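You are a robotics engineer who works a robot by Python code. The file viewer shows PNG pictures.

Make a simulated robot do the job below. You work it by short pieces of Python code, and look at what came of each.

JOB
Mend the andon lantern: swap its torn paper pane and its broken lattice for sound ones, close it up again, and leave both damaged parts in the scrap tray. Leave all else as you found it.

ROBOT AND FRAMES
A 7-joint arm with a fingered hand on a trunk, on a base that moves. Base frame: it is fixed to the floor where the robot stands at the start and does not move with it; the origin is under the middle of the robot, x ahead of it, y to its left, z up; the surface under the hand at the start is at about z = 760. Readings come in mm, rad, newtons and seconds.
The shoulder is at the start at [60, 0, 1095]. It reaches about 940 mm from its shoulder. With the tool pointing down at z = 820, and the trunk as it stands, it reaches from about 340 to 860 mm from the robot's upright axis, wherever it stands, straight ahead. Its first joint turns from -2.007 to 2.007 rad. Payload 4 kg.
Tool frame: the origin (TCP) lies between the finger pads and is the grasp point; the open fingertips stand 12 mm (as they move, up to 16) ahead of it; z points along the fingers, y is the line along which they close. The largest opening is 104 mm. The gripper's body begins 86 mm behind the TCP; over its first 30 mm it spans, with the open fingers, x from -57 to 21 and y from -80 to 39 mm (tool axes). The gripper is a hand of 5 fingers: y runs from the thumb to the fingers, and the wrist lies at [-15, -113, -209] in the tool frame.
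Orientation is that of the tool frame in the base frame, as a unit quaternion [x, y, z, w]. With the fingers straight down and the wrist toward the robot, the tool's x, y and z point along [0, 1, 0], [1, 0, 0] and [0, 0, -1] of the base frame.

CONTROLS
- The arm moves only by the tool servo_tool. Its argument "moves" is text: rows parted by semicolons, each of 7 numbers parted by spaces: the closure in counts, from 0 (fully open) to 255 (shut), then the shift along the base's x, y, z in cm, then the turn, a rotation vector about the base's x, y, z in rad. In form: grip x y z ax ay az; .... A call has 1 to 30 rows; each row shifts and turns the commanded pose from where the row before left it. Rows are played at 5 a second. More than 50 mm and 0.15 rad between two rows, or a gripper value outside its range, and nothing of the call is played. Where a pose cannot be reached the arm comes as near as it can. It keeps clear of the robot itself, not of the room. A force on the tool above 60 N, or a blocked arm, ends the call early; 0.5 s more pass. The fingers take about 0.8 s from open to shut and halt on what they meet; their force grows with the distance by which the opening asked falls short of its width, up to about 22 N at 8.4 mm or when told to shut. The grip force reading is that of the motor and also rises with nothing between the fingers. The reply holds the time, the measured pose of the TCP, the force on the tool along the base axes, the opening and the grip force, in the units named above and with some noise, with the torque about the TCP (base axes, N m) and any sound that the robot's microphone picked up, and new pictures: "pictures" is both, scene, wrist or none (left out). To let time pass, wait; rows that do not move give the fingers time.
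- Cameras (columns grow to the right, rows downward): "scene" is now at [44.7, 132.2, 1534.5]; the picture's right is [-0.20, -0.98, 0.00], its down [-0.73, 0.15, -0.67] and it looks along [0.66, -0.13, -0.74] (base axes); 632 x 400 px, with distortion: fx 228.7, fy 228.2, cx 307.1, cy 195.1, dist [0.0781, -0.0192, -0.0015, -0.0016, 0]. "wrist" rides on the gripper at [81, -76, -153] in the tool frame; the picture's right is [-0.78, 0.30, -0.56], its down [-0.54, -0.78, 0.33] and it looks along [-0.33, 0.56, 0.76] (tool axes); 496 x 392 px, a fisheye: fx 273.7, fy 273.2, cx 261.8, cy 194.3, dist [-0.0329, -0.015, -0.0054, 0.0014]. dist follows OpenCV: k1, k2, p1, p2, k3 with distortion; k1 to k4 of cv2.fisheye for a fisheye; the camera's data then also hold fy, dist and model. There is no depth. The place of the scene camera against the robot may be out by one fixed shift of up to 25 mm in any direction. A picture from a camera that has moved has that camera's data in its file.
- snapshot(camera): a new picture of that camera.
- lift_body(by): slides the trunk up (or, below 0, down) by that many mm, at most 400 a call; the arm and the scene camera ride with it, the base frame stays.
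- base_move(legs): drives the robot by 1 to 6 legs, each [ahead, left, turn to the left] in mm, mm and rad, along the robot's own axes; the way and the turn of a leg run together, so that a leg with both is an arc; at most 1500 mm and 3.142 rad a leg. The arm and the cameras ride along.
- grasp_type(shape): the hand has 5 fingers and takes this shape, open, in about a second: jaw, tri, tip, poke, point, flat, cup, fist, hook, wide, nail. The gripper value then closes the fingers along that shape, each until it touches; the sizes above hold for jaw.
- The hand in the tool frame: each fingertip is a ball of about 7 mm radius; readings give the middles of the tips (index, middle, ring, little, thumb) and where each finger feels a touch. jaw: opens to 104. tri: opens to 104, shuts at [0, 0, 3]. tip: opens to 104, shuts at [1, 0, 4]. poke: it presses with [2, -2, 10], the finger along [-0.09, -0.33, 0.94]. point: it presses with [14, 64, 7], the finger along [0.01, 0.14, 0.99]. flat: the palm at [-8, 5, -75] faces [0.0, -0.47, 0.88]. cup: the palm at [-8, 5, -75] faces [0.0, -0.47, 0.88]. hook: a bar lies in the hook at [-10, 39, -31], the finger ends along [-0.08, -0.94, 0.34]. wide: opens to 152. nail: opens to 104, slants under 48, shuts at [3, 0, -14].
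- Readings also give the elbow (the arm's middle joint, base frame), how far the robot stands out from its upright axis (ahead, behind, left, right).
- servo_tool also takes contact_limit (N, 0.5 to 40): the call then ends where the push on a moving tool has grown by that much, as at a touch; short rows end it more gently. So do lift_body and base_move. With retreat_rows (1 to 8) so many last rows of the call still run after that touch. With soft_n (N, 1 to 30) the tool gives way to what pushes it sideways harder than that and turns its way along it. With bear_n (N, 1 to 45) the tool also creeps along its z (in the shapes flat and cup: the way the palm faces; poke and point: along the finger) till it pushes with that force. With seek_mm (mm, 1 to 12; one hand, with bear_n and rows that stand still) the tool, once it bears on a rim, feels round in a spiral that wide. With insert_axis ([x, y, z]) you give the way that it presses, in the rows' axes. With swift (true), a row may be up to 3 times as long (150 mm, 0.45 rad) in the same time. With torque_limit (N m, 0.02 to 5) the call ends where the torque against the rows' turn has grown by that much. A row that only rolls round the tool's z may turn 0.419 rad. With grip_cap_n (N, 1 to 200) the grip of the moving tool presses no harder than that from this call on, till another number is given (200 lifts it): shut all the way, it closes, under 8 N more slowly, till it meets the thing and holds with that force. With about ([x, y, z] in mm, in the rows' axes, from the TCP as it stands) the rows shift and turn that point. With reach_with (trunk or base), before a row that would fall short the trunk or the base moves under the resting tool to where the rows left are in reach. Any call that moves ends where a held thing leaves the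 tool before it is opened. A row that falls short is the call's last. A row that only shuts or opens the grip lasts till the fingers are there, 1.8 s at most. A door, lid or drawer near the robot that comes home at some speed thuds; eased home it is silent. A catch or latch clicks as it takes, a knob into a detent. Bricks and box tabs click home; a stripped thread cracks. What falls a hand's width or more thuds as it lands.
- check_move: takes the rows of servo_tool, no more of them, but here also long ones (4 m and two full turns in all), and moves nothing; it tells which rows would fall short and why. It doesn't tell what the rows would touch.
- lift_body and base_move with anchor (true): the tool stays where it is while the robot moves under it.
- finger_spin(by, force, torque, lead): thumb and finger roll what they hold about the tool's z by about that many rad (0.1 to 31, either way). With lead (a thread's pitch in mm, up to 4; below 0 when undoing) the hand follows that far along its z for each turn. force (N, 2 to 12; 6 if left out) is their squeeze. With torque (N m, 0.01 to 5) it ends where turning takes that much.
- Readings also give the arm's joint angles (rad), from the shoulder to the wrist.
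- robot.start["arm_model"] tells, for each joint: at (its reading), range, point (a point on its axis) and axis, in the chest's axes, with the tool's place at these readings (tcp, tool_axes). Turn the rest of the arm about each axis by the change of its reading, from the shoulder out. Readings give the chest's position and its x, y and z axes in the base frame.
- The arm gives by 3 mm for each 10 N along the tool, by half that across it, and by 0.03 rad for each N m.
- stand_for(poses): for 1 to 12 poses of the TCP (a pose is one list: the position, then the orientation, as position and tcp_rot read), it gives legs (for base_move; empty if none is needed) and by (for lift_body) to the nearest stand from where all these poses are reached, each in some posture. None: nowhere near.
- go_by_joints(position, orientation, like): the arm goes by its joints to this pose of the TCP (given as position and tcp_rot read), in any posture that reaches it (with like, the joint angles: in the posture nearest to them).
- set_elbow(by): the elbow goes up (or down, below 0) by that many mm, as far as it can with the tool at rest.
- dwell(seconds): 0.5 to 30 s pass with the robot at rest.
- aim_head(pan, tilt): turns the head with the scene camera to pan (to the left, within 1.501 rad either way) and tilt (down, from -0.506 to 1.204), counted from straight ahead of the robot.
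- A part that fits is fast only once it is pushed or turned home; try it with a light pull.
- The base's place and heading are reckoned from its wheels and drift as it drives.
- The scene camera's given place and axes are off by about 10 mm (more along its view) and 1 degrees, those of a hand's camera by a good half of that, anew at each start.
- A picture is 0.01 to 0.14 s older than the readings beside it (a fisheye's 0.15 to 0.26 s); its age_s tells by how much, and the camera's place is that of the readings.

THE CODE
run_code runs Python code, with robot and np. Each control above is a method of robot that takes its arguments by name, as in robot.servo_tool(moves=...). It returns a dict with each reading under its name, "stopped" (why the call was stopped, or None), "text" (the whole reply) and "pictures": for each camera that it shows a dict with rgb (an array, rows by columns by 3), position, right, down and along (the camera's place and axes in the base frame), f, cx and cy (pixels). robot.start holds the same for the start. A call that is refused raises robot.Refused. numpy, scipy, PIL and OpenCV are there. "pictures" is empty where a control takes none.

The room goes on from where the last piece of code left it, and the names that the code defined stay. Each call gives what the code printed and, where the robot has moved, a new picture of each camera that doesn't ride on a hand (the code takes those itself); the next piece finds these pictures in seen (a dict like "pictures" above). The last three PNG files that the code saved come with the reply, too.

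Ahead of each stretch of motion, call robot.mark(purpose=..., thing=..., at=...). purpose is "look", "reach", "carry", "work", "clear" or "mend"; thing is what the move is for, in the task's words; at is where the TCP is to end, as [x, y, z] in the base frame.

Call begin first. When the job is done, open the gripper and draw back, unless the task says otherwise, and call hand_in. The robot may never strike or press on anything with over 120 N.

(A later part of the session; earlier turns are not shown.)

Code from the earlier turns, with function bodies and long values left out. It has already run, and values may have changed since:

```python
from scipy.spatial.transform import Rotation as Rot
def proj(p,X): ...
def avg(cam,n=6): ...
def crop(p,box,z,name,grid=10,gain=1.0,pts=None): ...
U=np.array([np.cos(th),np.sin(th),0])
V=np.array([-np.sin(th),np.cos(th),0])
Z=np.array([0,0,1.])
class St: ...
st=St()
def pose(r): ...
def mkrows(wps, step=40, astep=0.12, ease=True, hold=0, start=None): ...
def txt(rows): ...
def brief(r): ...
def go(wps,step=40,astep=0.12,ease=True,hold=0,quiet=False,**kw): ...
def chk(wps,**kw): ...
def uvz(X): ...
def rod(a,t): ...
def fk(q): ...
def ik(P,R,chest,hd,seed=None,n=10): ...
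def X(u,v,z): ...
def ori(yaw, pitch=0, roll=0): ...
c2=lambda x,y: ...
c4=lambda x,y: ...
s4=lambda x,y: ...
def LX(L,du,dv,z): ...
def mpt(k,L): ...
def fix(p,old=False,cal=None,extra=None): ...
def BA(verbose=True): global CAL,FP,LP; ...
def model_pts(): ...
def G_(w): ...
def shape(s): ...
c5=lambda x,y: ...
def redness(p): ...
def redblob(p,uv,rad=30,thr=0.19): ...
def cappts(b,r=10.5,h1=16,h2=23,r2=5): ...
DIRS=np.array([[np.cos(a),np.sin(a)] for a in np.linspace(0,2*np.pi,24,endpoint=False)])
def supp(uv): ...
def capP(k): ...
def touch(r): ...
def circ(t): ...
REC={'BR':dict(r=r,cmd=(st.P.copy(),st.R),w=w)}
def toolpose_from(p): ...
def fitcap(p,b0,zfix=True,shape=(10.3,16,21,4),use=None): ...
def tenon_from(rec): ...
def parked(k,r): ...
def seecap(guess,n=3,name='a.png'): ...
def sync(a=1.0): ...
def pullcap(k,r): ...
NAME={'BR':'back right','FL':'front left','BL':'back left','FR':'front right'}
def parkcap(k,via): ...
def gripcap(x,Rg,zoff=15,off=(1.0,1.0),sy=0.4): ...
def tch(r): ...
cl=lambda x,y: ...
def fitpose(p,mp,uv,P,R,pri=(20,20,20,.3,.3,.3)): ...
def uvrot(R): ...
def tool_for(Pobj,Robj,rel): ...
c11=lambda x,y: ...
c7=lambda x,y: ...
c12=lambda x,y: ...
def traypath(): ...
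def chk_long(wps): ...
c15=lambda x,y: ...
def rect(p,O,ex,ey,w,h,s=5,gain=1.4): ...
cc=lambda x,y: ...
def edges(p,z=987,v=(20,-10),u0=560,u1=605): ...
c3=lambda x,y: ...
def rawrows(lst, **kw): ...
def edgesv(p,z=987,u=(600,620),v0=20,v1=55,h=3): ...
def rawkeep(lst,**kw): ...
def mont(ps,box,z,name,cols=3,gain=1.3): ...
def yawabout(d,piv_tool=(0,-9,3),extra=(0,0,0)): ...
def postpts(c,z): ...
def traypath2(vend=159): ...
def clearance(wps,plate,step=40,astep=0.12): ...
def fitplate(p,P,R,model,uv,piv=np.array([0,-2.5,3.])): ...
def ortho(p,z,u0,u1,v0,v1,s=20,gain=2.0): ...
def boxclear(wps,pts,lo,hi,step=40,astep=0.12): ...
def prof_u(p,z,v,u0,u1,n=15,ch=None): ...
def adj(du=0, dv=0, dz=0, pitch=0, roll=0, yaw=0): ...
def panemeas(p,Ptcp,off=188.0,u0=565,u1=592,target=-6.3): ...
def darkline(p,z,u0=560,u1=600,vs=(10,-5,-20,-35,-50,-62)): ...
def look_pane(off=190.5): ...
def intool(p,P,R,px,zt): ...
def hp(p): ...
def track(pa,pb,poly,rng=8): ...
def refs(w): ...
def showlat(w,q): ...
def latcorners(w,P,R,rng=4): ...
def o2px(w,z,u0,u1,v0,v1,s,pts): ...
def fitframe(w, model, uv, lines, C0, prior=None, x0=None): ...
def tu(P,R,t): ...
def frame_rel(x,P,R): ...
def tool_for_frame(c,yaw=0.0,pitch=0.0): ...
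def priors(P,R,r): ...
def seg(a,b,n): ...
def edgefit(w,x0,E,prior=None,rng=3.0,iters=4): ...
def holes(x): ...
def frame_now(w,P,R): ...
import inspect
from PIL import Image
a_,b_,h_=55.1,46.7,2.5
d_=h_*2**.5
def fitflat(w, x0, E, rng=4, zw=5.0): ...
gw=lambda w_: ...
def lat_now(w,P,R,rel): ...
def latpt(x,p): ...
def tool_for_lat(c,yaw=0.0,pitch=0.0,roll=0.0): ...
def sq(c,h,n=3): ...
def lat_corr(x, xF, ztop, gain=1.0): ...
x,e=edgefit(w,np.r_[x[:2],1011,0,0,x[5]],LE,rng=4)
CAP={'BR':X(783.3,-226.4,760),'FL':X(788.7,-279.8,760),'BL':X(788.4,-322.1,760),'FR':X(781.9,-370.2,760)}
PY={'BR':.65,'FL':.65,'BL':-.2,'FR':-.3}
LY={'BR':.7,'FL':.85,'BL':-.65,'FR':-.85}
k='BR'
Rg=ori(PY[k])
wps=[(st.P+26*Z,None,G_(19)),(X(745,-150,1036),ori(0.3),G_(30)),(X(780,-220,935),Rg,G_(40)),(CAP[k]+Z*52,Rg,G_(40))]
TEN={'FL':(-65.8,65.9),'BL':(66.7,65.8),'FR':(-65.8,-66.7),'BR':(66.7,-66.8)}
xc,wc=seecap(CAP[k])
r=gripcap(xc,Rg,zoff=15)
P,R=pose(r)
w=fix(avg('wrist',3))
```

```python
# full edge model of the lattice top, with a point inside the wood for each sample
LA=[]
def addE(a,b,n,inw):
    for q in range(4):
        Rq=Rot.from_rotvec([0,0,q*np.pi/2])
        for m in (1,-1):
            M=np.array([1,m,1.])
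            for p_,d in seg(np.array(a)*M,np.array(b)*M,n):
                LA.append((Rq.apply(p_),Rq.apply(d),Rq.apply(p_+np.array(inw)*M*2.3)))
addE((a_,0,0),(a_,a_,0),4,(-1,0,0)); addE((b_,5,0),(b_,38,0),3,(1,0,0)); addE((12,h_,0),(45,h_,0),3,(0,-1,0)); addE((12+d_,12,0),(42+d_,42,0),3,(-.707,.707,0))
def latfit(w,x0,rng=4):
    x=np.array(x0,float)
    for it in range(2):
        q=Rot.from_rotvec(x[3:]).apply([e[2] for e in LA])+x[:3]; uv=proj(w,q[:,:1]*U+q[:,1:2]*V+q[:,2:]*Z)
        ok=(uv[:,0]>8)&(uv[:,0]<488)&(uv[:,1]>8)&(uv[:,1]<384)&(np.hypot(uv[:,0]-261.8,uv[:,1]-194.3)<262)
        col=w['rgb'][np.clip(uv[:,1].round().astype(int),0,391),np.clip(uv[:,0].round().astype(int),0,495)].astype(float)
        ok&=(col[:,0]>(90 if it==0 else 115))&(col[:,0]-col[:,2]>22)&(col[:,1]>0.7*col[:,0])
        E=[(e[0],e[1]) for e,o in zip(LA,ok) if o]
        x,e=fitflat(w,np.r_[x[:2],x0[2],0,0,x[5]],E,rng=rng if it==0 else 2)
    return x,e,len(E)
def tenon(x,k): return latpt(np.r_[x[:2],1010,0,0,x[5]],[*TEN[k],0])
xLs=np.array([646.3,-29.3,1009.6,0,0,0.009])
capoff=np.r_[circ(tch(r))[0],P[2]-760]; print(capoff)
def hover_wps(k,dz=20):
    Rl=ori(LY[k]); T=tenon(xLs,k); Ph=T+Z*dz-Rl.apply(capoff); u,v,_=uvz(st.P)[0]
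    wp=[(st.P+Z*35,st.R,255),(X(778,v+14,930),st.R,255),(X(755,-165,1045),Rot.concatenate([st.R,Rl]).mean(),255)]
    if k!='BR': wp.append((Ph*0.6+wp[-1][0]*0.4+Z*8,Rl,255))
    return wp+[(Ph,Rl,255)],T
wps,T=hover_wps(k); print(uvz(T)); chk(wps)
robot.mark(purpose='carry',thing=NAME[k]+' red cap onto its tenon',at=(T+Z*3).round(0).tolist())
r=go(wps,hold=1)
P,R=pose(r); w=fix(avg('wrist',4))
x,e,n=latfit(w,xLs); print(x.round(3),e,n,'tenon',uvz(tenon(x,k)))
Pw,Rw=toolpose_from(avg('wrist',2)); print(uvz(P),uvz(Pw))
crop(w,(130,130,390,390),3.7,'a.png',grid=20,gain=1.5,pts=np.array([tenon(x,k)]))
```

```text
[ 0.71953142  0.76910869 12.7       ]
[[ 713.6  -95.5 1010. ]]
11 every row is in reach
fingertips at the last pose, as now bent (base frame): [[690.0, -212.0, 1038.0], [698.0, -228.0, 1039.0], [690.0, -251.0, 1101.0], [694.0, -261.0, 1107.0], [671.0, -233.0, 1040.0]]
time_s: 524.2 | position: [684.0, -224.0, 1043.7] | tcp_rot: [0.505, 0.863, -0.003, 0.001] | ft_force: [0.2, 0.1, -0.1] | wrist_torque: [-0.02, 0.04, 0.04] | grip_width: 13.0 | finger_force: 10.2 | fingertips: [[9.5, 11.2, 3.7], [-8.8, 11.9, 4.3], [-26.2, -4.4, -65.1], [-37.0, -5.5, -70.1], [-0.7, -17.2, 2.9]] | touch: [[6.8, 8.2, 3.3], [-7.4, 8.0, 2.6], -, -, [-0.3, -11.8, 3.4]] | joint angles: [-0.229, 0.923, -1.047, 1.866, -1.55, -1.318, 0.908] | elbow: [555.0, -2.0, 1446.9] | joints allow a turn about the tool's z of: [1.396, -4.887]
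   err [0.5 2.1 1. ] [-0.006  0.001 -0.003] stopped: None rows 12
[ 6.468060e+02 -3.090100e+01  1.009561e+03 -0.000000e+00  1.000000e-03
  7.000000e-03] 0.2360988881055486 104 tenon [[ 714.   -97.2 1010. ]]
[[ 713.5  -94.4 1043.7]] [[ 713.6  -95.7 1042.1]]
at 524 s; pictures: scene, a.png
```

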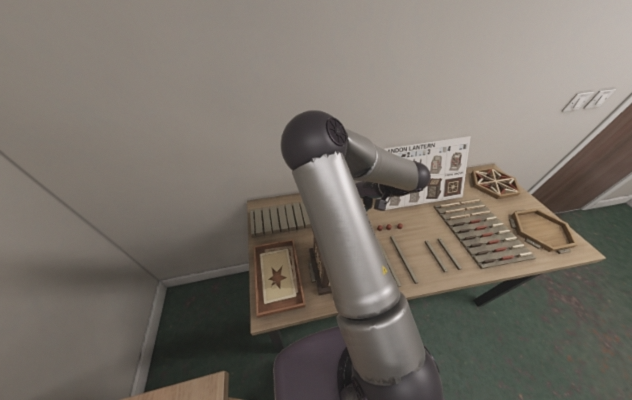

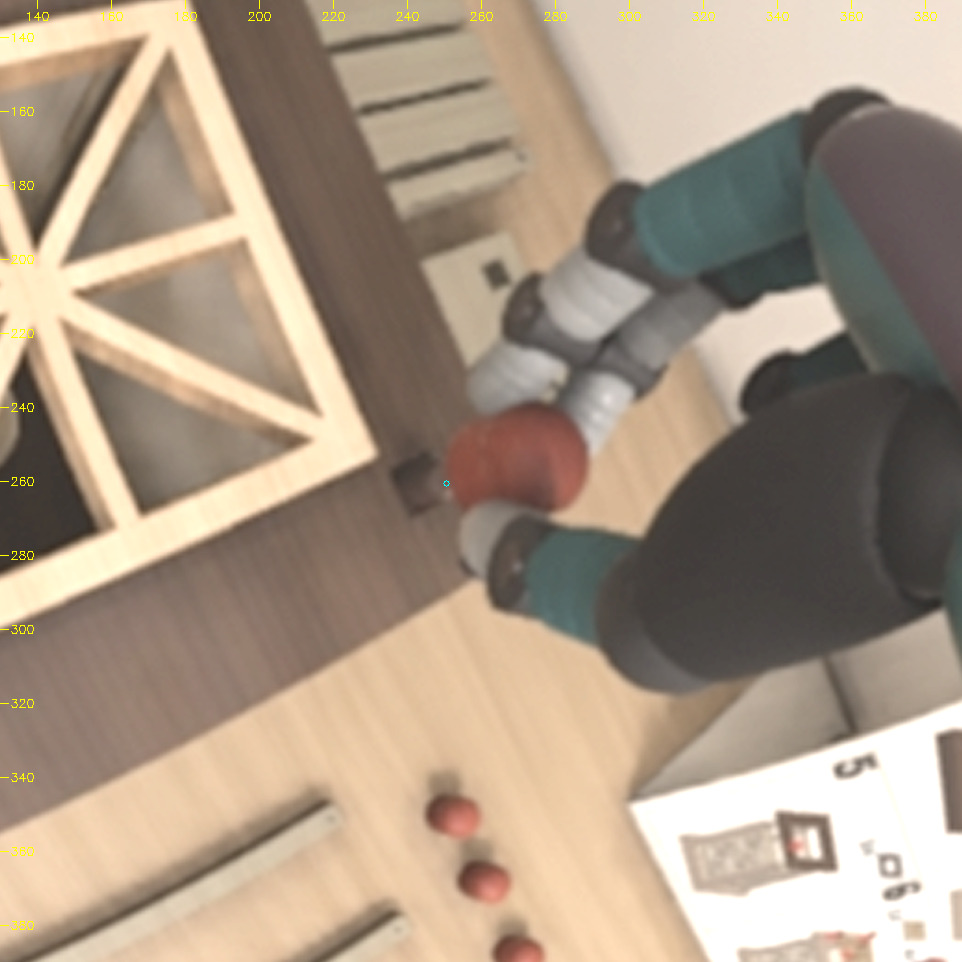

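```python
ang=np.degrees(np.arctan2(DIRS[:,1],DIRS[:,0]))%360
USE=~((ang>55)&(ang<165))
def capsee(k,zoff,n=4):
    w_=avg('wrist',n); Pw,Rw=toolpose_from(w_); w=fix(w_)
    b0=Pw+Rw.apply([0.3,0.3,zoff])
    b,e=fitcap(w,b0,use=USE); b2,e2=fitcap(w,b0,zfix=False,use=USE)
    x,el,n=latfit(w,xLs); T=tenon(x,k)
    print('cap in tool',Rw.inv().apply(b-Pw).round(1),'rms',np.std(e).round(2),'| free',Rw.inv().apply(b2-Pw).round(1),np.std(e2).round(2),'| touch',circ(tch(st.last))[0].round(1) if len(tch(st.last))==3 else None)
    print('lattice',x[[0,1,5]].round(3),round(el,2),n,'tenon',uvz(T),'cap bottom',uvz(b),'to go',uvz(T-b))
    return w,b,T,Pw,Rw
w,b,T,Pw,Rw=capsee(k,12.7)
crop(w,(220,215,310,305),10,'a.png',grid=10,gain=1.6,pts=np.vstack([T,cappts(b,10.3,16,21,4)[::2]]))
# the same fit on the pictures from when the caps sat on their tenons
for kk in ['FL','BL','FR']:
    w_=REC[kk]['w']; Pq,Rq=toolpose_from(w_); zz=Pq[2]-1000
    bb,e=fitcap(fix(w_),Pq+Rq.apply([0,0,zz]),use=USE); b2,e2=fitcap(fix(w_),Pq+Rq.apply([0,0,zz]),zfix=False,use=USE)
    xx,el,n=latfit(fix(w_),[646,-31,1009.6,0,0,0.007])
    print(kk,Rq.inv().apply(bb-Pq).round(1),np.std(e).round(2),Rq.inv().apply(b2-Pq).round(1),circ(tch(REC[kk]['r']))[0].round(1),'cap',uvz(bb),'tenon by lattice',uvz(tenon(xx,kk)),n)
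```

```text
cap in tool [ 0.  -1.3 12.7] rms 0.34 | free [ 2.1 -3.2  9.1] 0.28 | touch [-0.2 -0.6]
lattice [ 6.46805e+02 -3.09010e+01  7.00000e-03] 0.24 104 tenon [[ 714.   -97.3 1010. ]] cap bottom [[ 712.6  -96.6 1029.4]] to go [[  1.4  -0.7 -19.4]]
FL [-1.2  3.  10.4] 0.6 [ 2.8 -1.   3.5] [-0.4  3.7] cap [[ 580.6   36.  1000. ]] tenon by lattice [[ 577.9   37.8 1010. ]] 54
BL [ 1.7 -0.5 13.6] 0.37 [ 0.2  0.9 16.3] [2.2 1.6] cap [[ 711.    39.3 1000. ]] tenon by lattice [[ 713.8   32.8 1010. ]] 28
FR [-1.3  0.5 15. ] 0.65 [-6.4  5.5 24.3] [-0.7  1.2] cap [[ 579.3  -98.  1000. ]] tenon by lattice [[ 580.   -96.8 1010. ]] 102
at 524 s; pictures: a.png
```

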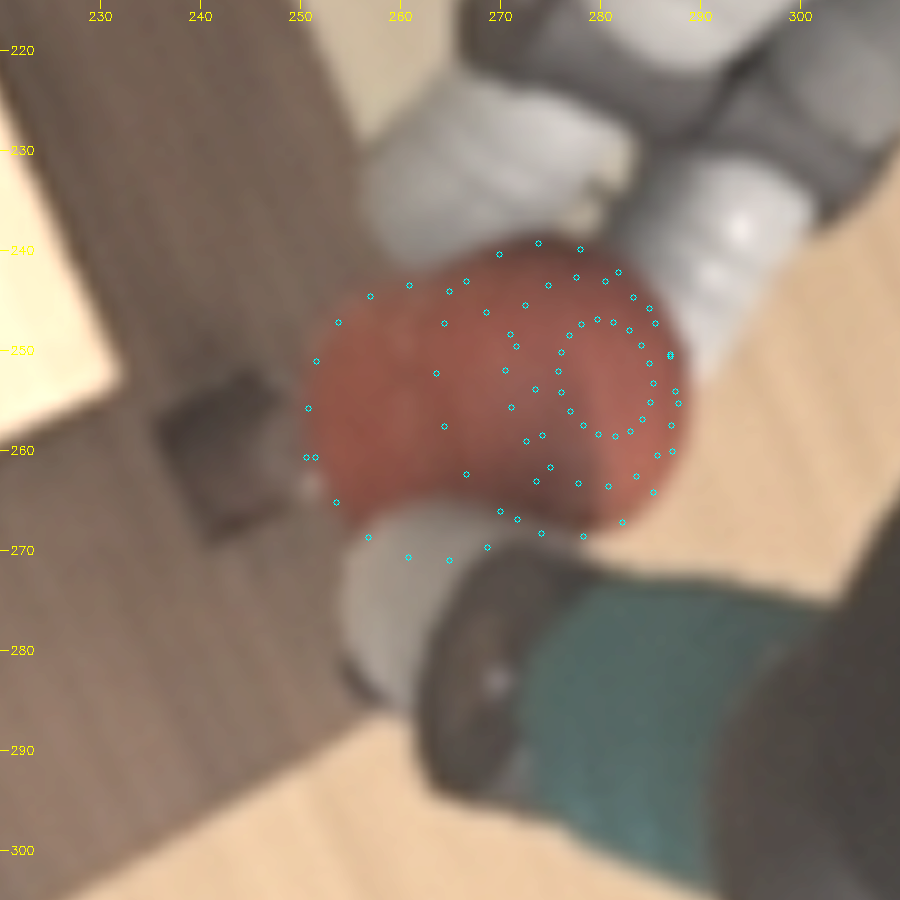

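```python
def togo(b,Pw,Rw,T,zoff):
    c=circ(tch(st.last))[0] if len(tch(st.last))==3 else None
    bt=Rw.inv().apply(b-Pw)
    if c is not None: bt[:2]=0.6*bt[:2]+0.4*c
    return uvz(T-(Pw+Rw.apply(bt)))[0]
zoff=12.7
d=togo(b,Pw,Rw,T,zoff)
r=go([adj(du=d[0],dv=d[1],dz=d[2]+3)],step=7,hold=1,quiet=True)
w,b,T,Pw,Rw=capsee(k,zoff,3); d=togo(b,Pw,Rw,T,zoff); print('d',d)
wp=[]
if np.hypot(d[0],d[1])>0.8:
    a=adj(du=d[0]*.8,dv=d[1]*.8,dz=-0.5); wp=[a,(a[0]+Z*(d[2]-9),a[1],255)]
else: wp=[adj(dz=d[2]-9.5)]
if np.hypot(d[0],d[1])<3:
    r=go(wp,step=2,contact_limit=4,hold=1)
    w,b,T,Pw,Rw=capsee(k,zoff,3); print(uvz(pose(r)[0]))
crop(w,(220,215,310,305),10,'a.png',grid=10,gain=1.6,pts=np.vstack([T,cappts(b,10.3,16,21,4)[::2]]))
```

```text
err [-0.1  0.4 -0.2] [-0.006  0.001 -0.003] stopped: None rows 5
cap in tool [ 0.2 -1.7 12.7] rms 0.37 | free [ 2.5 -3.7  8.9] 0.26 | touch [ 0.8 -1.1]
lattice [ 6.45227e+02 -3.10940e+01  8.00000e-03] 0.93 104 tenon [[ 712.5  -97.3 1010. ]] cap bottom [[ 712.3  -98.7 1011.5]] to go [[ 0.2  1.3 -1.5]]
d [ 0.1  1.  -1.5]
time_s: 527.2 | position: [686.4, -226.7, 1015.3] | tcp_rot: [0.506, 0.863, -0.003, 0.001] | ft_force: [-1.7, 0.5, -0.2] | wrist_torque: [-0.01, -0.03, 0.0] | grip_width: 12.7 | finger_force: 10.4 | fingertips: [[8.8, 11.6, 3.9], [-9.3, 11.9, 4.3], [-26.2, -4.4, -65.1], [-37.0, -5.5, -70.1], [-0.3, -16.3, 3.6]] | touch: [[6.9, 8.6, 3.7], [-6.9, 6.8, 3.7], -, -, [1.3, -11.2, 3.5]] | joint angles: [-0.194, 0.981, -0.995, 1.855, -1.494, -1.297, 0.86] | elbow: [566.6, -12.8, 1430.6] | joints allow a turn about the tool's z of: [4.712, -4.887]
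   err [ 1.7 -0.3  0. ] [-0.006  0.001 -0.005] stopped: None rows 8
cap in tool [ 0.1 -1.4 12.7] rms 0.33 | free [ 1.7 -3.   9.8] 0.28 | touch [ 1.1 -0.4]
lattice [ 6.45721e+02 -3.05210e+01  2.00000e-03] 0.2 103 tenon [[ 712.5  -97.2 1010. ]] cap bottom [[ 713.2  -96.7 1002.1]] to go [[-0.7 -0.6  7.9]]
[[ 716.4  -96.6 1015.3]]
at 527 s; pictures: scene, a.png
```

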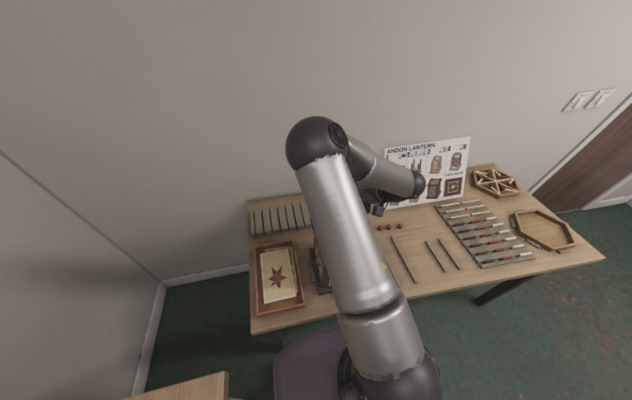

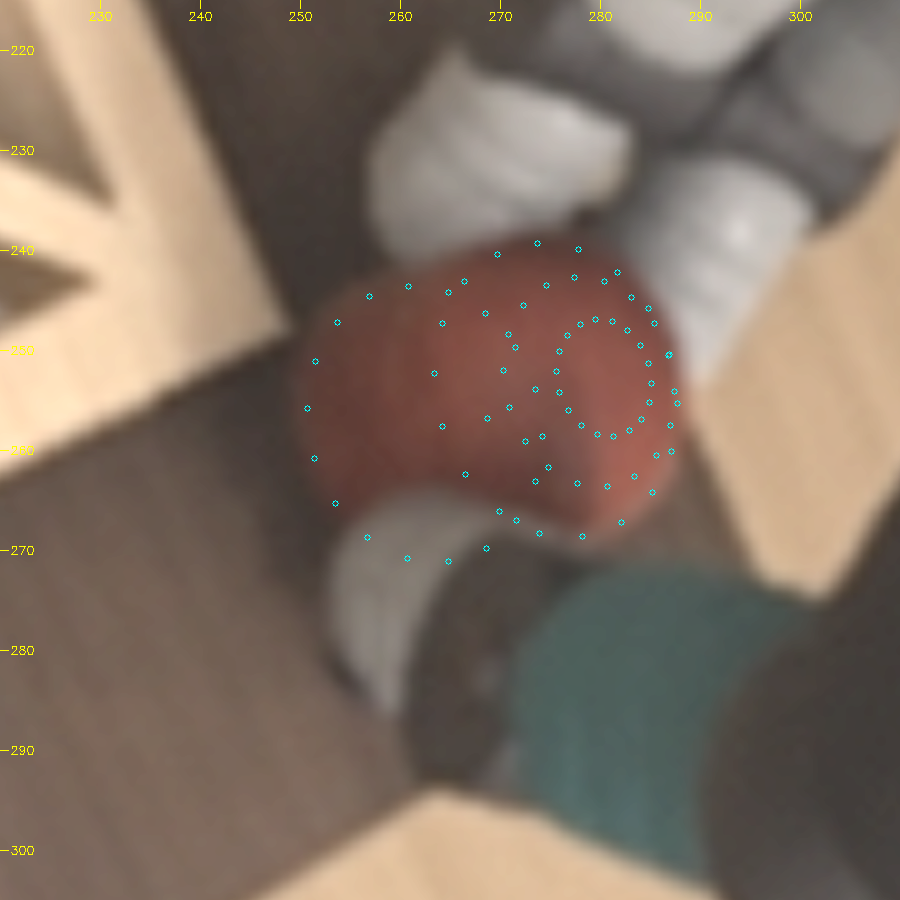

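```python
robot.mark(purpose='work',thing=NAME[k]+' red cap: press home',at=(st.P-3*Z).round(0).tolist())
r=go([adj(du=-0.9,dv=-0.4,dz=-6)],step=1.5,contact_limit=9,hold=2,ease=False)
w,b,T,Pw,Rw=capsee(k,zoff,3); print(uvz(pose(r)[0]))
crop(w,(220,215,310,305),10,'a.png',grid=10,gain=1.6,pts=np.vstack([T,cappts(b,10.3,16,21,4)[::2]]))
```

```text
time_s: 529.0 | position: [685.3, -226.6, 1013.3] | tcp_rot: [0.505, 0.863, 0.0, 0.003] | ft_force: [-0.2, 1.4, 3.2] | mean force: [-0.03, 0.8, 9.66] | wrist_torque: [0.05, -0.01, 0.01] | grip_width: 10.6 | finger_force: 15.2 | fingertips: [[9.5, 13.2, 3.8], [-8.6, 11.5, 4.0], [-26.2, -4.4, -65.1], [-37.0, -5.5, -70.1], [-0.3, -16.3, 3.6]] | touch: [[8.3, 8.2, 3.0], [-6.1, 6.6, 3.8], -, -, [2.0, -10.6, 2.9]] | joint angles: [-0.188, 0.984, -0.988, 1.855, -1.489, -1.299, 0.852] | elbow: [570.6, -15.3, 1431.2] | joints allow a turn about the tool's z of: [4.712, -4.887] | heard: snap | stopped in row 7: the force on the tool changed by as much as was asked; the commanded pose now lies on the row's line, as far along as the tool got
   err [ 1.6 -0.   4. ] [-0.003 -0.005 -0.003] stopped: stopped in row 7: the force on the tool changed by as much as was asked; the commanded pose now lies on the row's line, as far along as the tool got rows 7
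cap in tool [ 0.3 -0.8 12.7] rms 0.44 | free [ 2.4 -2.8  9.1] 0.39 | touch [ 1.9 -0.1]
lattice [ 6.46492e+02 -3.16530e+01  3.00000e-03] 0.2 104 tenon [[ 713.4  -98.3 1010. ]] cap bottom [[714.7 -98.  999. ]] to go [[-1.3 -0.3 11. ]]
[[ 715.3  -96.7 1013.3]]
at 529 s; pictures: scene, a.png
```

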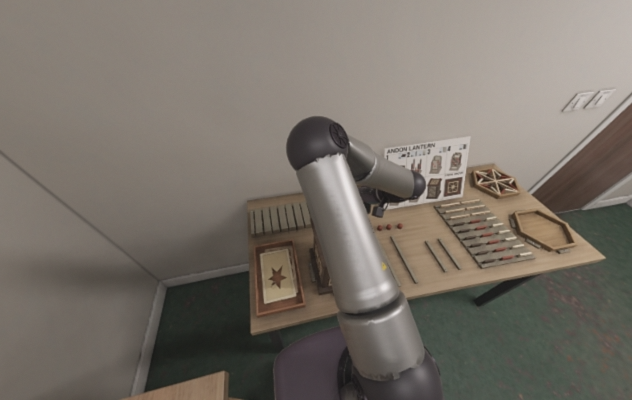

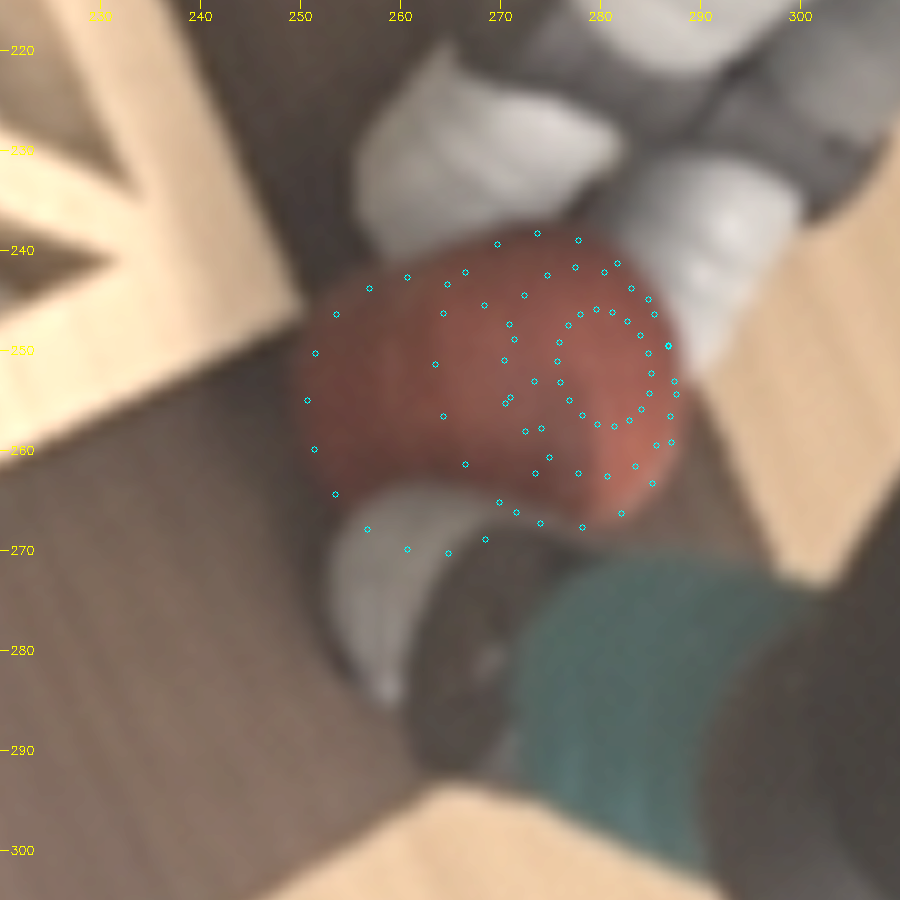

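```python
def fetch(kprev,k,mid=[]):
    Rg=ori(PY[k]); v=uvz(CAP[k])[0][1]
    robot.mark(purpose='clear',thing=NAME[kprev]+' red cap',at=(st.P+32*Z).round(0).tolist())
    go([(st.P+1*Z,None,G_(36))],hold=1,quiet=True)
    up=st.P+34*Z; Rm=Rot.concatenate([st.R,Rg]).mean()
    wps=[(up,st.R,G_(38))]+[(p_,Rm,G_(38)) for p_ in mid]+[(X(778,v+10,935),Rg,G_(40)),(CAP[k]+Z*52,Rg,G_(40))]
    rows,_=mkrows(wps); t=robot.check_move(moves=txt(rows[:30]))['text']
    if not t.startswith('every row'): print(t); return None
    robot.mark(purpose='reach',thing=NAME[k]+' red cap',at=(CAP[k]+15*Z).round(0).tolist())
    go(wps)
    xc,wc=seecap(CAP[k]); return xc,Rg
res=fetch('BR','FL',[X(755,-175,1040)]); k='FL'
```

```text
err [ 0.1  0.5 -0.5] [0.001 0.002 0.   ] stopped: None rows 2
time_s: 534.1 | position: [722.9, -421.3, 811.7] | tcp_rot: [0.522, 0.853, 0.0, -0.004] | ft_force: [1.0, 1.0, 0.4] | wrist_torque: [0.01, 0.0, 0.01] | grip_width: 37.7 | finger_force: 0.1 | fingertips: [[8.7, 25.6, 3.6], [-9.1, 27.0, 3.5], [-25.0, -7.5, -56.4], [-36.2, -8.5, -62.4], [0.1, -27.0, 3.1]] | joint angles: [0.393, 1.607, -0.806, 0.934, -1.398, -1.234, 0.986] | elbow: [574.3, -205.1, 1224.0] | joints allow a turn about the tool's z of: [3.316, -0.698]
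   err [-0.9 -1.2 -0.3] [0.004 0.007 0.007] stopped: None rows 11
cap seen [[ 790.3 -279.2  760. ]] vs guess [1.6 0.3 0. ] rms 0.24 max 0.5
at 534 s; pictures: scene, a.png
```

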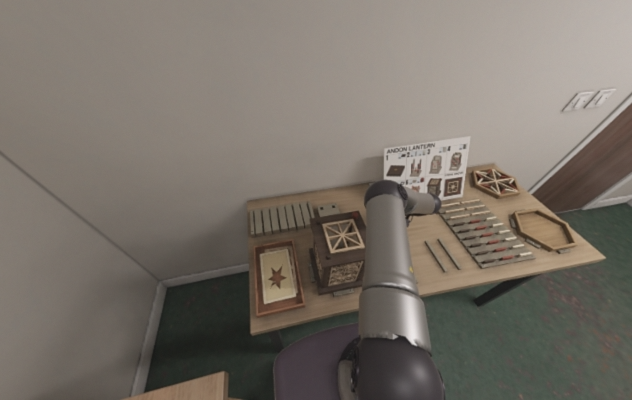

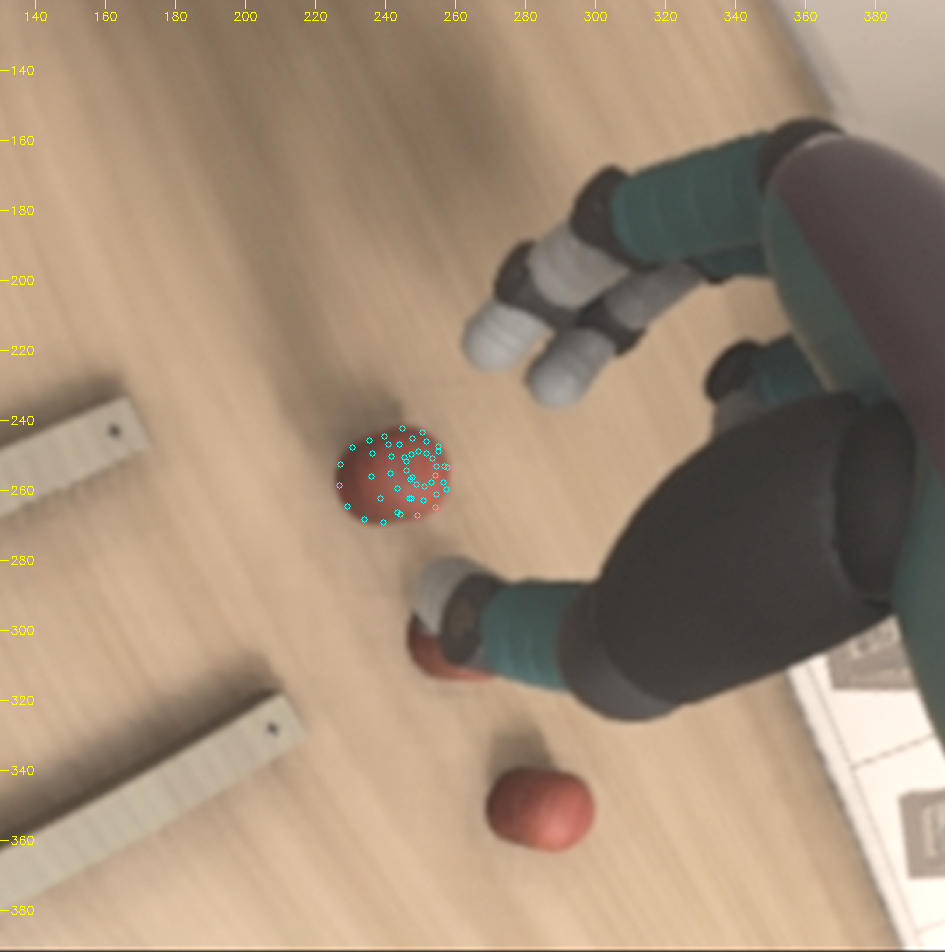

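```python
def take(k,res,via,dz=26):
    global zoff
    xc,Rg=res
    r=gripcap(xc,Rg,zoff=15.5)
    if len(tch(r))<3 or r['grip_width']<8: print('bad grip'); return False
    P,R=pose(r); zoff=P[2]-760; co=np.r_[circ(tch(r))[0]*0.6,zoff]; print('zoff',zoff)
    Rl=ori(LY[k]); T=tenon(xLs,k); Ph=T+Z*dz-Rl.apply(co); u,v,_=uvz(st.P)[0]
    Rm=Rot.concatenate([st.R,Rl]).mean()
    wp=[(st.P+Z*35,st.R,255),(X(778,v+14,930),st.R,255),(via[0],Rm,255)]+[(p_,Rl,255) for p_ in via[1:]]+[(Ph,Rl,255)]
    rows,_=mkrows(wp); t=robot.check_move(moves=txt(rows[:30]))['text']
    if not t.startswith('every row'): print(t); return False
    robot.mark(purpose='carry',thing=NAME[k]+' red cap onto its tenon',at=(T+Z*3).round(0).tolist())
    go(wp,hold=1); return True
xLs=np.array([646.2,-30.5,1009.6,0,0,0.006])
ok=take('FL',res,[X(730,-180,1052),X(640,-40,1062)])
if ok:
    w,b,T,Pw,Rw=capsee(k,zoff)
    crop(w,(130,100,410,380),3.5,'a.png',grid=20,gain=1.5,pts=np.array([T]))
    t=uvz(T)[0]; Image.fromarray(ortho(w,1010,t[0]-20,t[0]+20,t[1]-20,t[1]+20,s=20,gain=2.2)).save('t.png')
```

```text
err [-0.1  1.1 -0.6] [-0.001 -0.002 -0.002] stopped: None rows 4
cap in tool [ 2.1  1.  13.6] [724.9, -420.1, 774.9] [0.0, -0.2, 0.2] None
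time_s: 538.3 | position: [725.3, -419.8, 774.8] | tcp_rot: [0.526, 0.85, 0.001, 0.002] | ft_force: [-1.3, 0.2, 0.6] | mean force: [0.06, 0.11, 0.1] | wrist_torque: [0.01, -0.01, 0.0] | grip_width: 10.8 | finger_force: 10.0 | fingertips: [[10.4, 12.2, 4.5], [-8.6, 11.4, 2.9], [-24.9, -5.9, -62.8], [-35.7, -7.1, -67.7], [-1.1, -16.1, 3.2]] | touch: [[8.0, 7.8, 4.2], [-7.3, 6.7, 2.8], -, -, [0.0, -10.7, 3.0]] | joint angles: [0.419, 1.686, -0.784, 0.855, -1.374, -1.187, 0.984] | elbow: [565.6, -209.0, 1201.7] | joints allow a turn about the tool's z of: [3.142, -0.524]
   err [ 0.3  1.4 -0.7] [-0.    -0.004 -0.002] stopped: None rows 5
felt (array([ 0.8784412 , -0.10013674]), np.float64(10.636200456524406))
zoff 14.799999999999955
time_s: 542.7 | position: [578.9, -73.6, 1049.2] | tcp_rot: [0.438, 0.899, 0.0, 0.0] | ft_force: [-0.6, -0.5, 0.0] | wrist_torque: [0.0, -0.02, -0.01] | grip_width: 8.7 | finger_force: 10.9 | fingertips: [[8.4, 12.9, 5.5], [-9.0, 10.5, 4.3], [-25.7, -4.5, -66.3], [-36.7, -6.0, -70.6], [-0.4, -15.3, 3.1]] | touch: [[8.3, 9.0, 3.6], [-7.3, 7.3, 4.4], -, -, [1.4, -9.7, 2.5]] | joint angles: [-0.641, 0.646, -1.171, 2.377, -1.583, -1.182, 0.674] | elbow: [468.0, 77.5, 1515.6] | joints allow a turn about the tool's z of: [5.061, -5.061]
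   err [ 2.  -0.9 -1.6] [ 0.     0.    -0.001] stopped: None rows 17
cap in tool [ 0.8  0.2 14.8] rms 0.54 | free [ 2.6 -1.5 11.8] 0.5 | touch [1.3 1. ]
lattice [ 6.43132e+02 -3.00670e+01  8.00000e-03] 0.24 61 tenon [[ 576.8   35.3 1010. ]] cap bottom [[ 581.6   33.6 1032.9]] to go [[ -4.8   1.7 -22.9]]
at 543 s; pictures: scene, a.png, t.png
```

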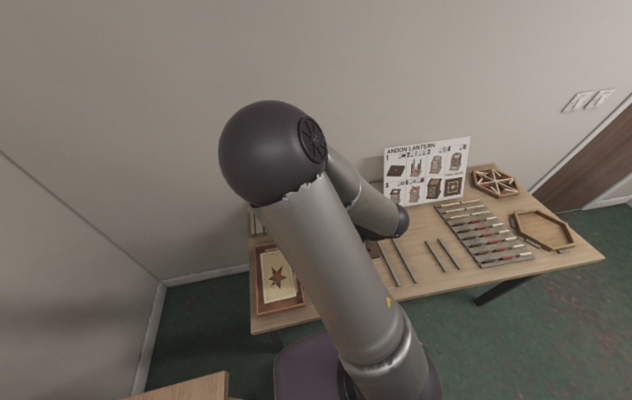

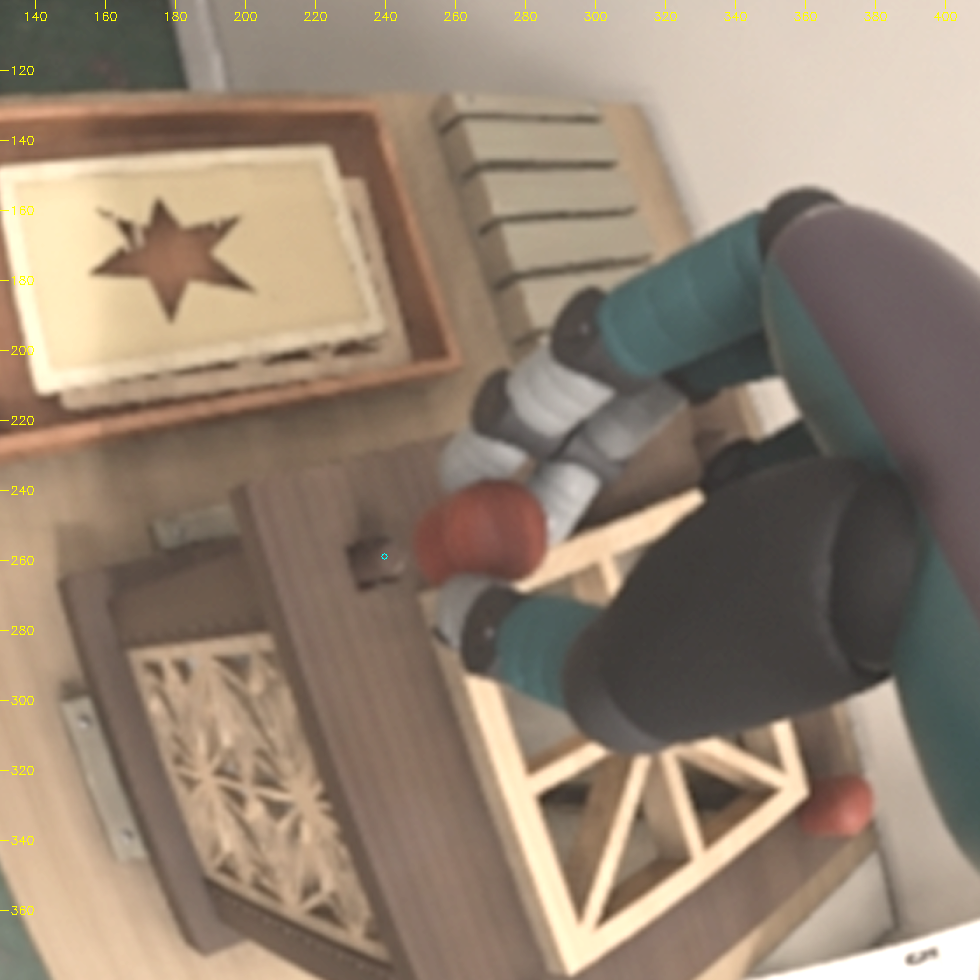

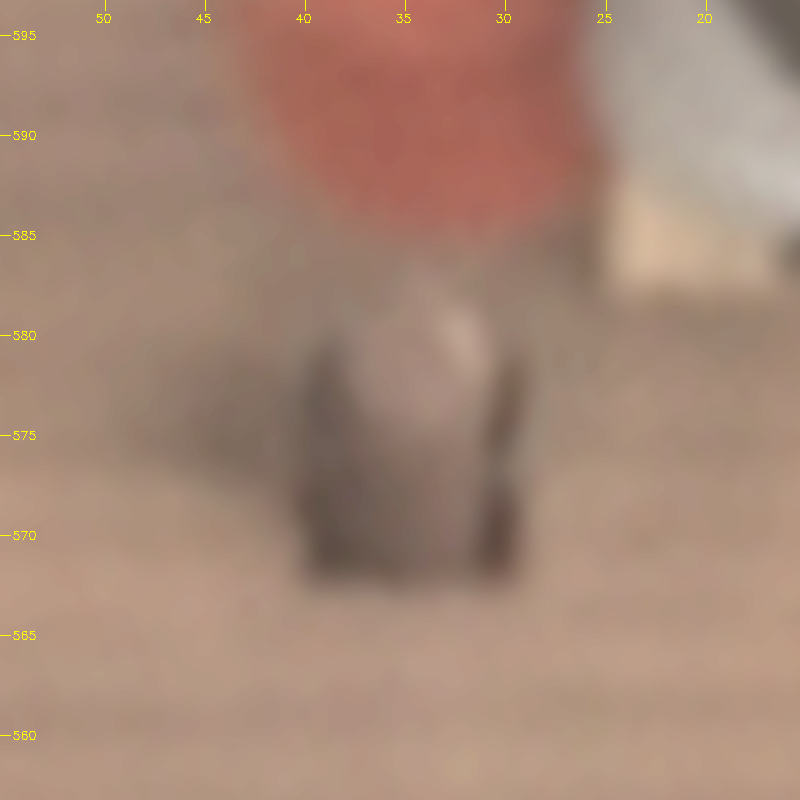

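```python
def seat(k,off,w,b,T,Pw,Rw):
    o=off[0]*U+off[1]*V
    d=togo(b,Pw,Rw,T+o,zoff)
    go([adj(du=d[0],dv=d[1],dz=d[2]+3.5)],step=8,hold=1,quiet=True)
    w,b,T,Pw,Rw=capsee(k,zoff,3); d=togo(b,Pw,Rw,T+o,zoff); print('d',d)
    if np.hypot(d[0],d[1])>3.5: return w,b,T,None
    if np.hypot(d[0],d[1])>0.8:
        a=adj(du=d[0]*.8,dv=d[1]*.8,dz=-0.5); wp=[a,(a[0]+Z*(d[2]-7),a[1],255)]
    else: wp=[adj(dz=d[2]-7.5)]
    r=go(wp,step=2.5,contact_limit=4,ease=False)
    if r['stopped']: 
        w,b,T,Pw,Rw=capsee(k,zoff,3); return w,b,T,r
    robot.mark(purpose='work',thing=NAME[k]+' red cap: press home',at=(st.P-4*Z).round(0).tolist())
    r=go([adj(dz=-8)],step=1.6,contact_limit=9,hold=2,ease=False)
    w,b,T,Pw,Rw=capsee(k,zoff,3); print(uvz(pose(r)[0])); return w,b,T,r
w,b,T,r=seat(k,(2.0,-0.5),w,b,T,Pw,Rw)
crop(w,(200,195,330,325),7,'a.png',grid=10,gain=1.6,pts=np.vstack([T,cappts(b,10.3,16,21,4)[::2]]))
```

```text
err [ 0.4 -0.5 -1.7] [ 0.     0.    -0.001] stopped: None rows 5
cap in tool [ 0.7  0.3 14.8] rms 0.63 | free [ 4.  -3.   9.1] 0.51 | touch [1.3 0. ]
lattice [ 6.42463e+02 -2.79580e+01  8.00000e-03] 0.26 55 tenon [[ 576.1   37.4 1010. ]] cap bottom [[ 578.1   36.  1014.6]] to go [[-2.   1.3 -4.6]]
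d [ 0.3  0.7 -4.6]
time_s: 545.4 | position: [573.3, -72.1, 1023.3] | tcp_rot: [0.438, 0.899, 0.0, 0.0] | ft_force: [0.2, -0.3, -0.8] | wrist_torque: [0.0, 0.03, 0.01] | grip_width: 9.1 | finger_force: 14.0 | fingertips: [[8.9, 12.4, 5.4], [-9.0, 10.5, 4.3], [-25.7, -4.5, -66.3], [-36.7, -6.0, -70.6], [-0.4, -15.3, 3.1]] | touch: [[8.4, 8.9, 3.4], [-5.7, 7.3, 5.5], -, -, [0.6, -11.2, 2.5]] | joint angles: [-0.583, 0.726, -1.096, 2.393, -1.487, -1.206, 0.586] | elbow: [496.2, 73.2, 1497.6] | joints allow a turn about the tool's z of: [5.061, -5.061] | stopped in row 5: the force on the tool changed by as much as was asked; the commanded pose now lies on the row's line, as far along as the tool got
   err [-1.  -0.8  4. ] [ 0.     0.    -0.001] stopped: stopped in row 5: the force on the tool changed by as much as was asked; the commanded pose now lies on the row's line, as far along as the tool got rows 5
cap in tool [ 0.5  0.3 14.8] rms 0.6 | free [ 4.2 -3.3  8.5] 0.46 | touch [ 2.3 -0.3]
lattice [ 6.44508e+02 -2.96090e+01  1.30000e-02] 0.27 56 tenon [[ 577.9   35.4 1010. ]] cap bottom [[ 578.5   34.9 1009. ]] to go [[-0.6  0.5  1. ]]
at 545 s; pictures: scene, a.png
```

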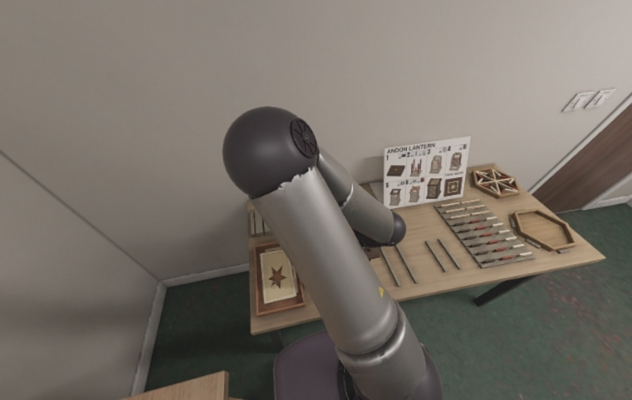

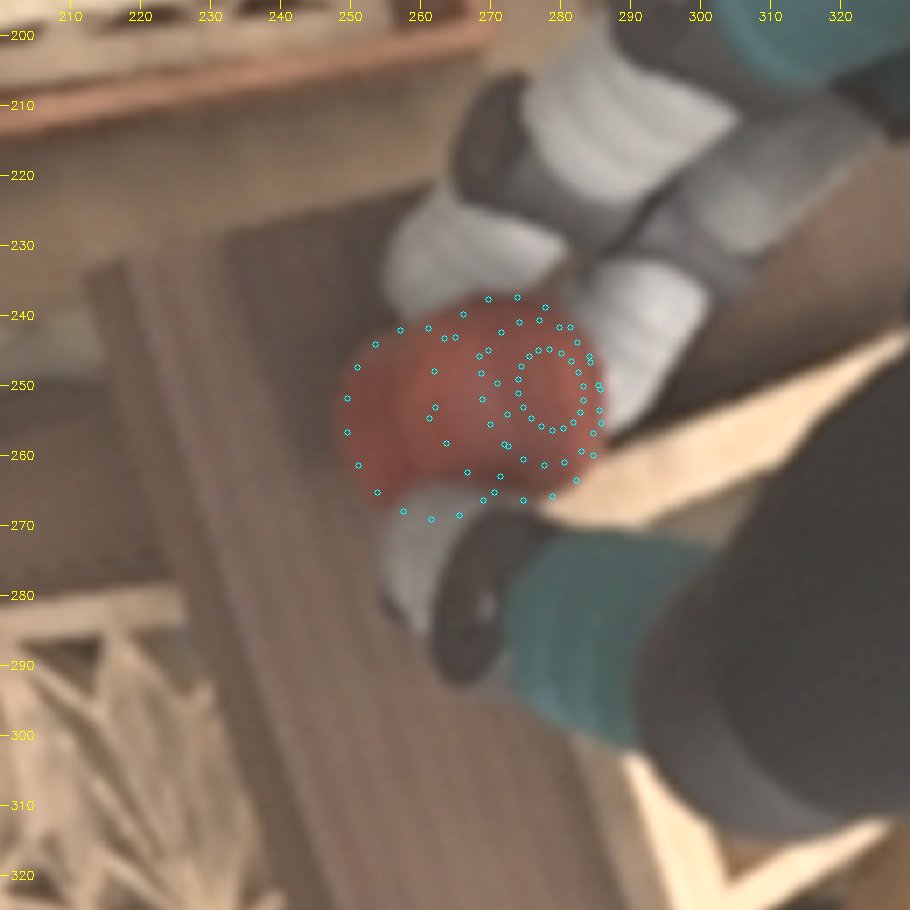

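```python
w=fix(avg('wrist',8)); print(uvz(w['position']))
A=ortho(w,999.5,545,600,10,70,s=10,gain=2.2); B=ortho(w,1009.5,545,600,10,70,s=10,gain=2.2)
Image.fromarray(np.hstack([A,B])).save('t.png')
for v in (45,35,25,15): print(v,edges(w,999.5,v,545,568))
for u in (560,567,574): print(u,edgesv(w,999.5,u,50,70))
print(edges(w,1009.5,35,560,580))
```

```text
[[ 461.7   39.3 1174.4]]
Traceback (most recent call last):
  File "code222", line 5, in <module>
    for v in (45,35,25,15): print(v,edges(w,999.5,v,545,568))
                                    ~~~~~^^^^^^^^^^^^^^^^^^^
  File "code70", line 7, in edges
    for vv in np.linspace(v[0],v[1],15):
                          ~^^^
TypeError: 'int' object is not subscriptable
at 545 s; pictures: t.png
```

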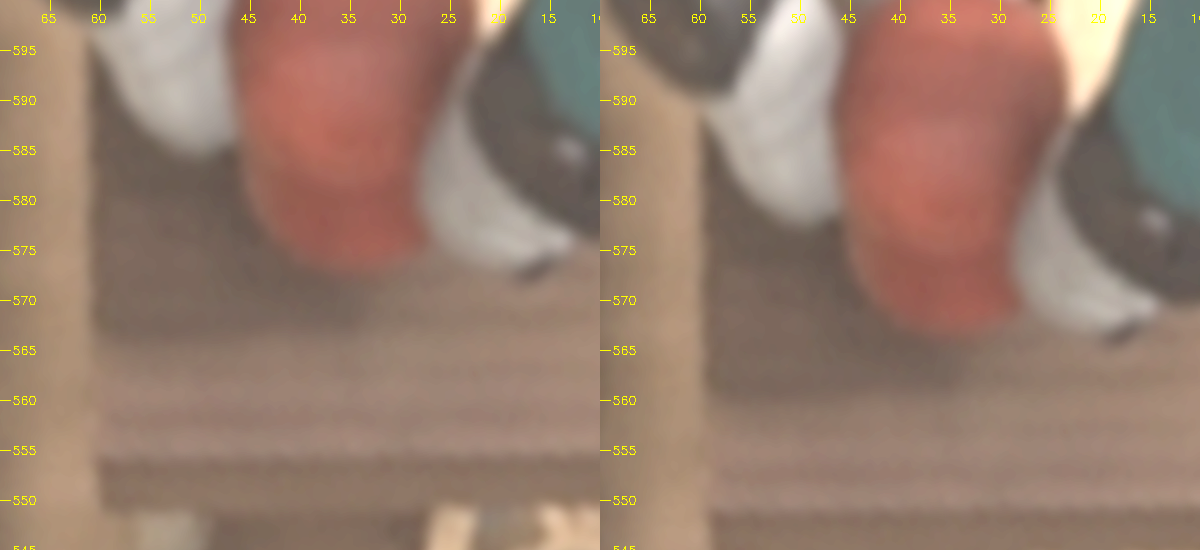

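```python
robot.mark(purpose='carry',thing=NAME[k]+' red cap onto its tenon',at=(st.P-9*Z).round(0).tolist())
a=adj(du=2.6,dv=0.7,dz=0.8)
r=go([a,(a[0]-7*Z,a[1],255)],step=2.0,contact_limit=4,ease=False)
if not r['stopped']:
    robot.mark(purpose='work',thing=NAME[k]+' red cap: press home',at=(st.P-4*Z).round(0).tolist())
    r=go([adj(dz=-8)],step=1.6,contact_limit=9,hold=2,ease=False)
print(uvz(pose(r)[0]))
w=fix(avg('wrist',4))
A=ortho(w,999.5,545,600,10,70,s=10,gain=2.2); B=ortho(w,1009.5,545,600,10,70,s=10,gain=2.2)
Image.fromarray(np.hstack([A,B])).save('t.png')
```

```text
time_s: 546.8 | position: [577.4, -71.5, 1017.2] | tcp_rot: [0.439, 0.898, 0.001, 0.0] | ft_force: [-0.1, -0.5, -0.5] | wrist_torque: [-0.02, 0.01, 0.01] | grip_width: 9.6 | finger_force: 10.9 | fingertips: [[9.8, 12.2, 5.1], [-9.1, 10.6, 2.7], [-25.7, -4.5, -66.3], [-36.7, -6.0, -70.6], [-0.1, -15.0, 3.0]] | touch: [[9.2, 8.4, 4.6], [-6.2, 7.7, 3.9], -, -, [2.4, -10.7, 3.2]] | joint angles: [-0.571, 0.749, -1.07, 2.386, -1.461, -1.206, 0.576] | elbow: [498.6, 74.4, 1494.9] | joints allow a turn about the tool's z of: [5.061, -5.061]
   err [1.4 0.4 0.1] [ 0.002 -0.001 -0.003] stopped: None rows 5
time_s: 548.4 | position: [577.2, -71.7, 1012.0] | tcp_rot: [0.438, 0.899, 0.003, 0.001] | ft_force: [1.0, -0.4, 6.8] | mean force: [1.13, -0.09, 6.85] | wrist_torque: [0.06, -0.01, 0.05] | grip_width: 9.5 | finger_force: 15.5 | fingertips: [[9.8, 12.2, 5.1], [-8.6, 10.4, 4.1], [-25.7, -4.5, -66.3], [-36.7, -6.0, -70.6], [1.0, -15.2, 2.7]] | touch: [[9.1, 7.4, 4.0], [-6.3, 7.1, 5.9], -, -, [0.9, -10.8, 3.2]] | joint angles: [-0.552, 0.768, -1.045, 2.386, -1.436, -1.215, 0.552] | elbow: [505.2, 70.8, 1489.0] | joints allow a turn about the tool's z of: [5.061, -5.061] | heard: snap
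   err [1.2 0.2 2.9] [ 0.005 -0.004  0.   ] stopped: None rows 7
[[ 580.5   35.7 1012. ]]
at 548 s; pictures: scene, t.png
```

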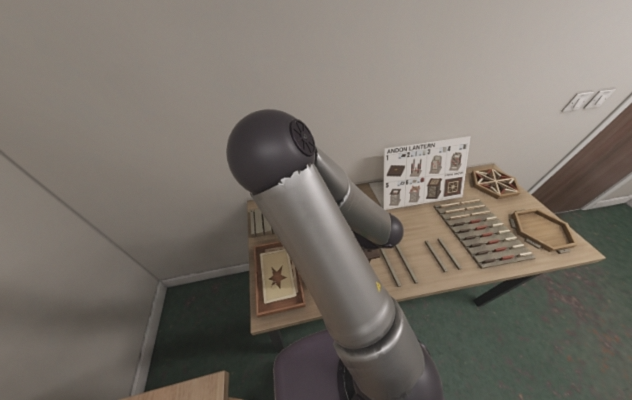

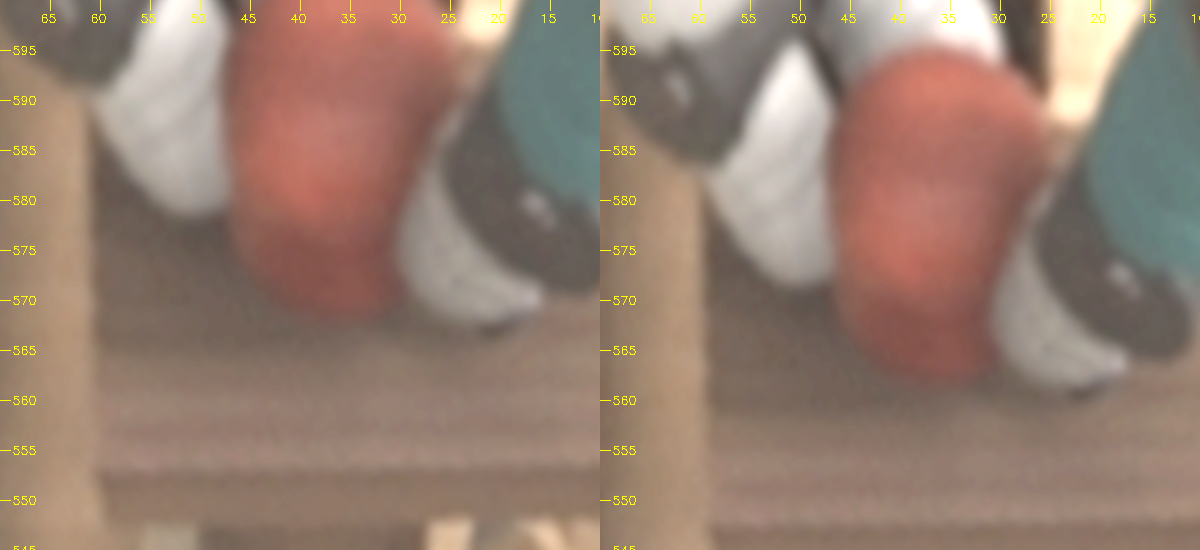

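```python
res=fetch('FL','BL',[X(715,-175,1048)]); k='BL'
```

```text
err [0.8 1.5 2.8] [-0.004 -0.     0.   ] stopped: None rows 2
time_s: 555.8 | position: [717.0, -460.2, 811.0] | tcp_rot: [0.83, 0.558, 0.0, -0.001] | ft_force: [0.0, 0.1, 0.3] | wrist_torque: [0.0, -0.02, -0.02] | grip_width: 39.6 | finger_force: 0.1 | fingertips: [[9.4, 25.5, 4.7], [-8.7, 27.4, 4.2], [-25.0, -6.7, -56.2], [-36.0, -8.1, -62.0], [-0.2, -27.7, 3.2]] | joint angles: [0.239, 1.546, -0.829, 1.243, -1.016, -0.808, 1.384] | elbow: [596.6, -157.4, 1242.7] | joints allow a turn about the tool's z of: [2.269, -1.222]
   err [ 1.3  1.4 -1. ] [ 0.002  0.001 -0.002] stopped: None rows 18
cap seen [[ 787.4 -319.5  760. ]] vs guess [-0.5  2.7  0. ] rms 0.27 max 0.7
at 556 s; pictures: scene, a.png
```

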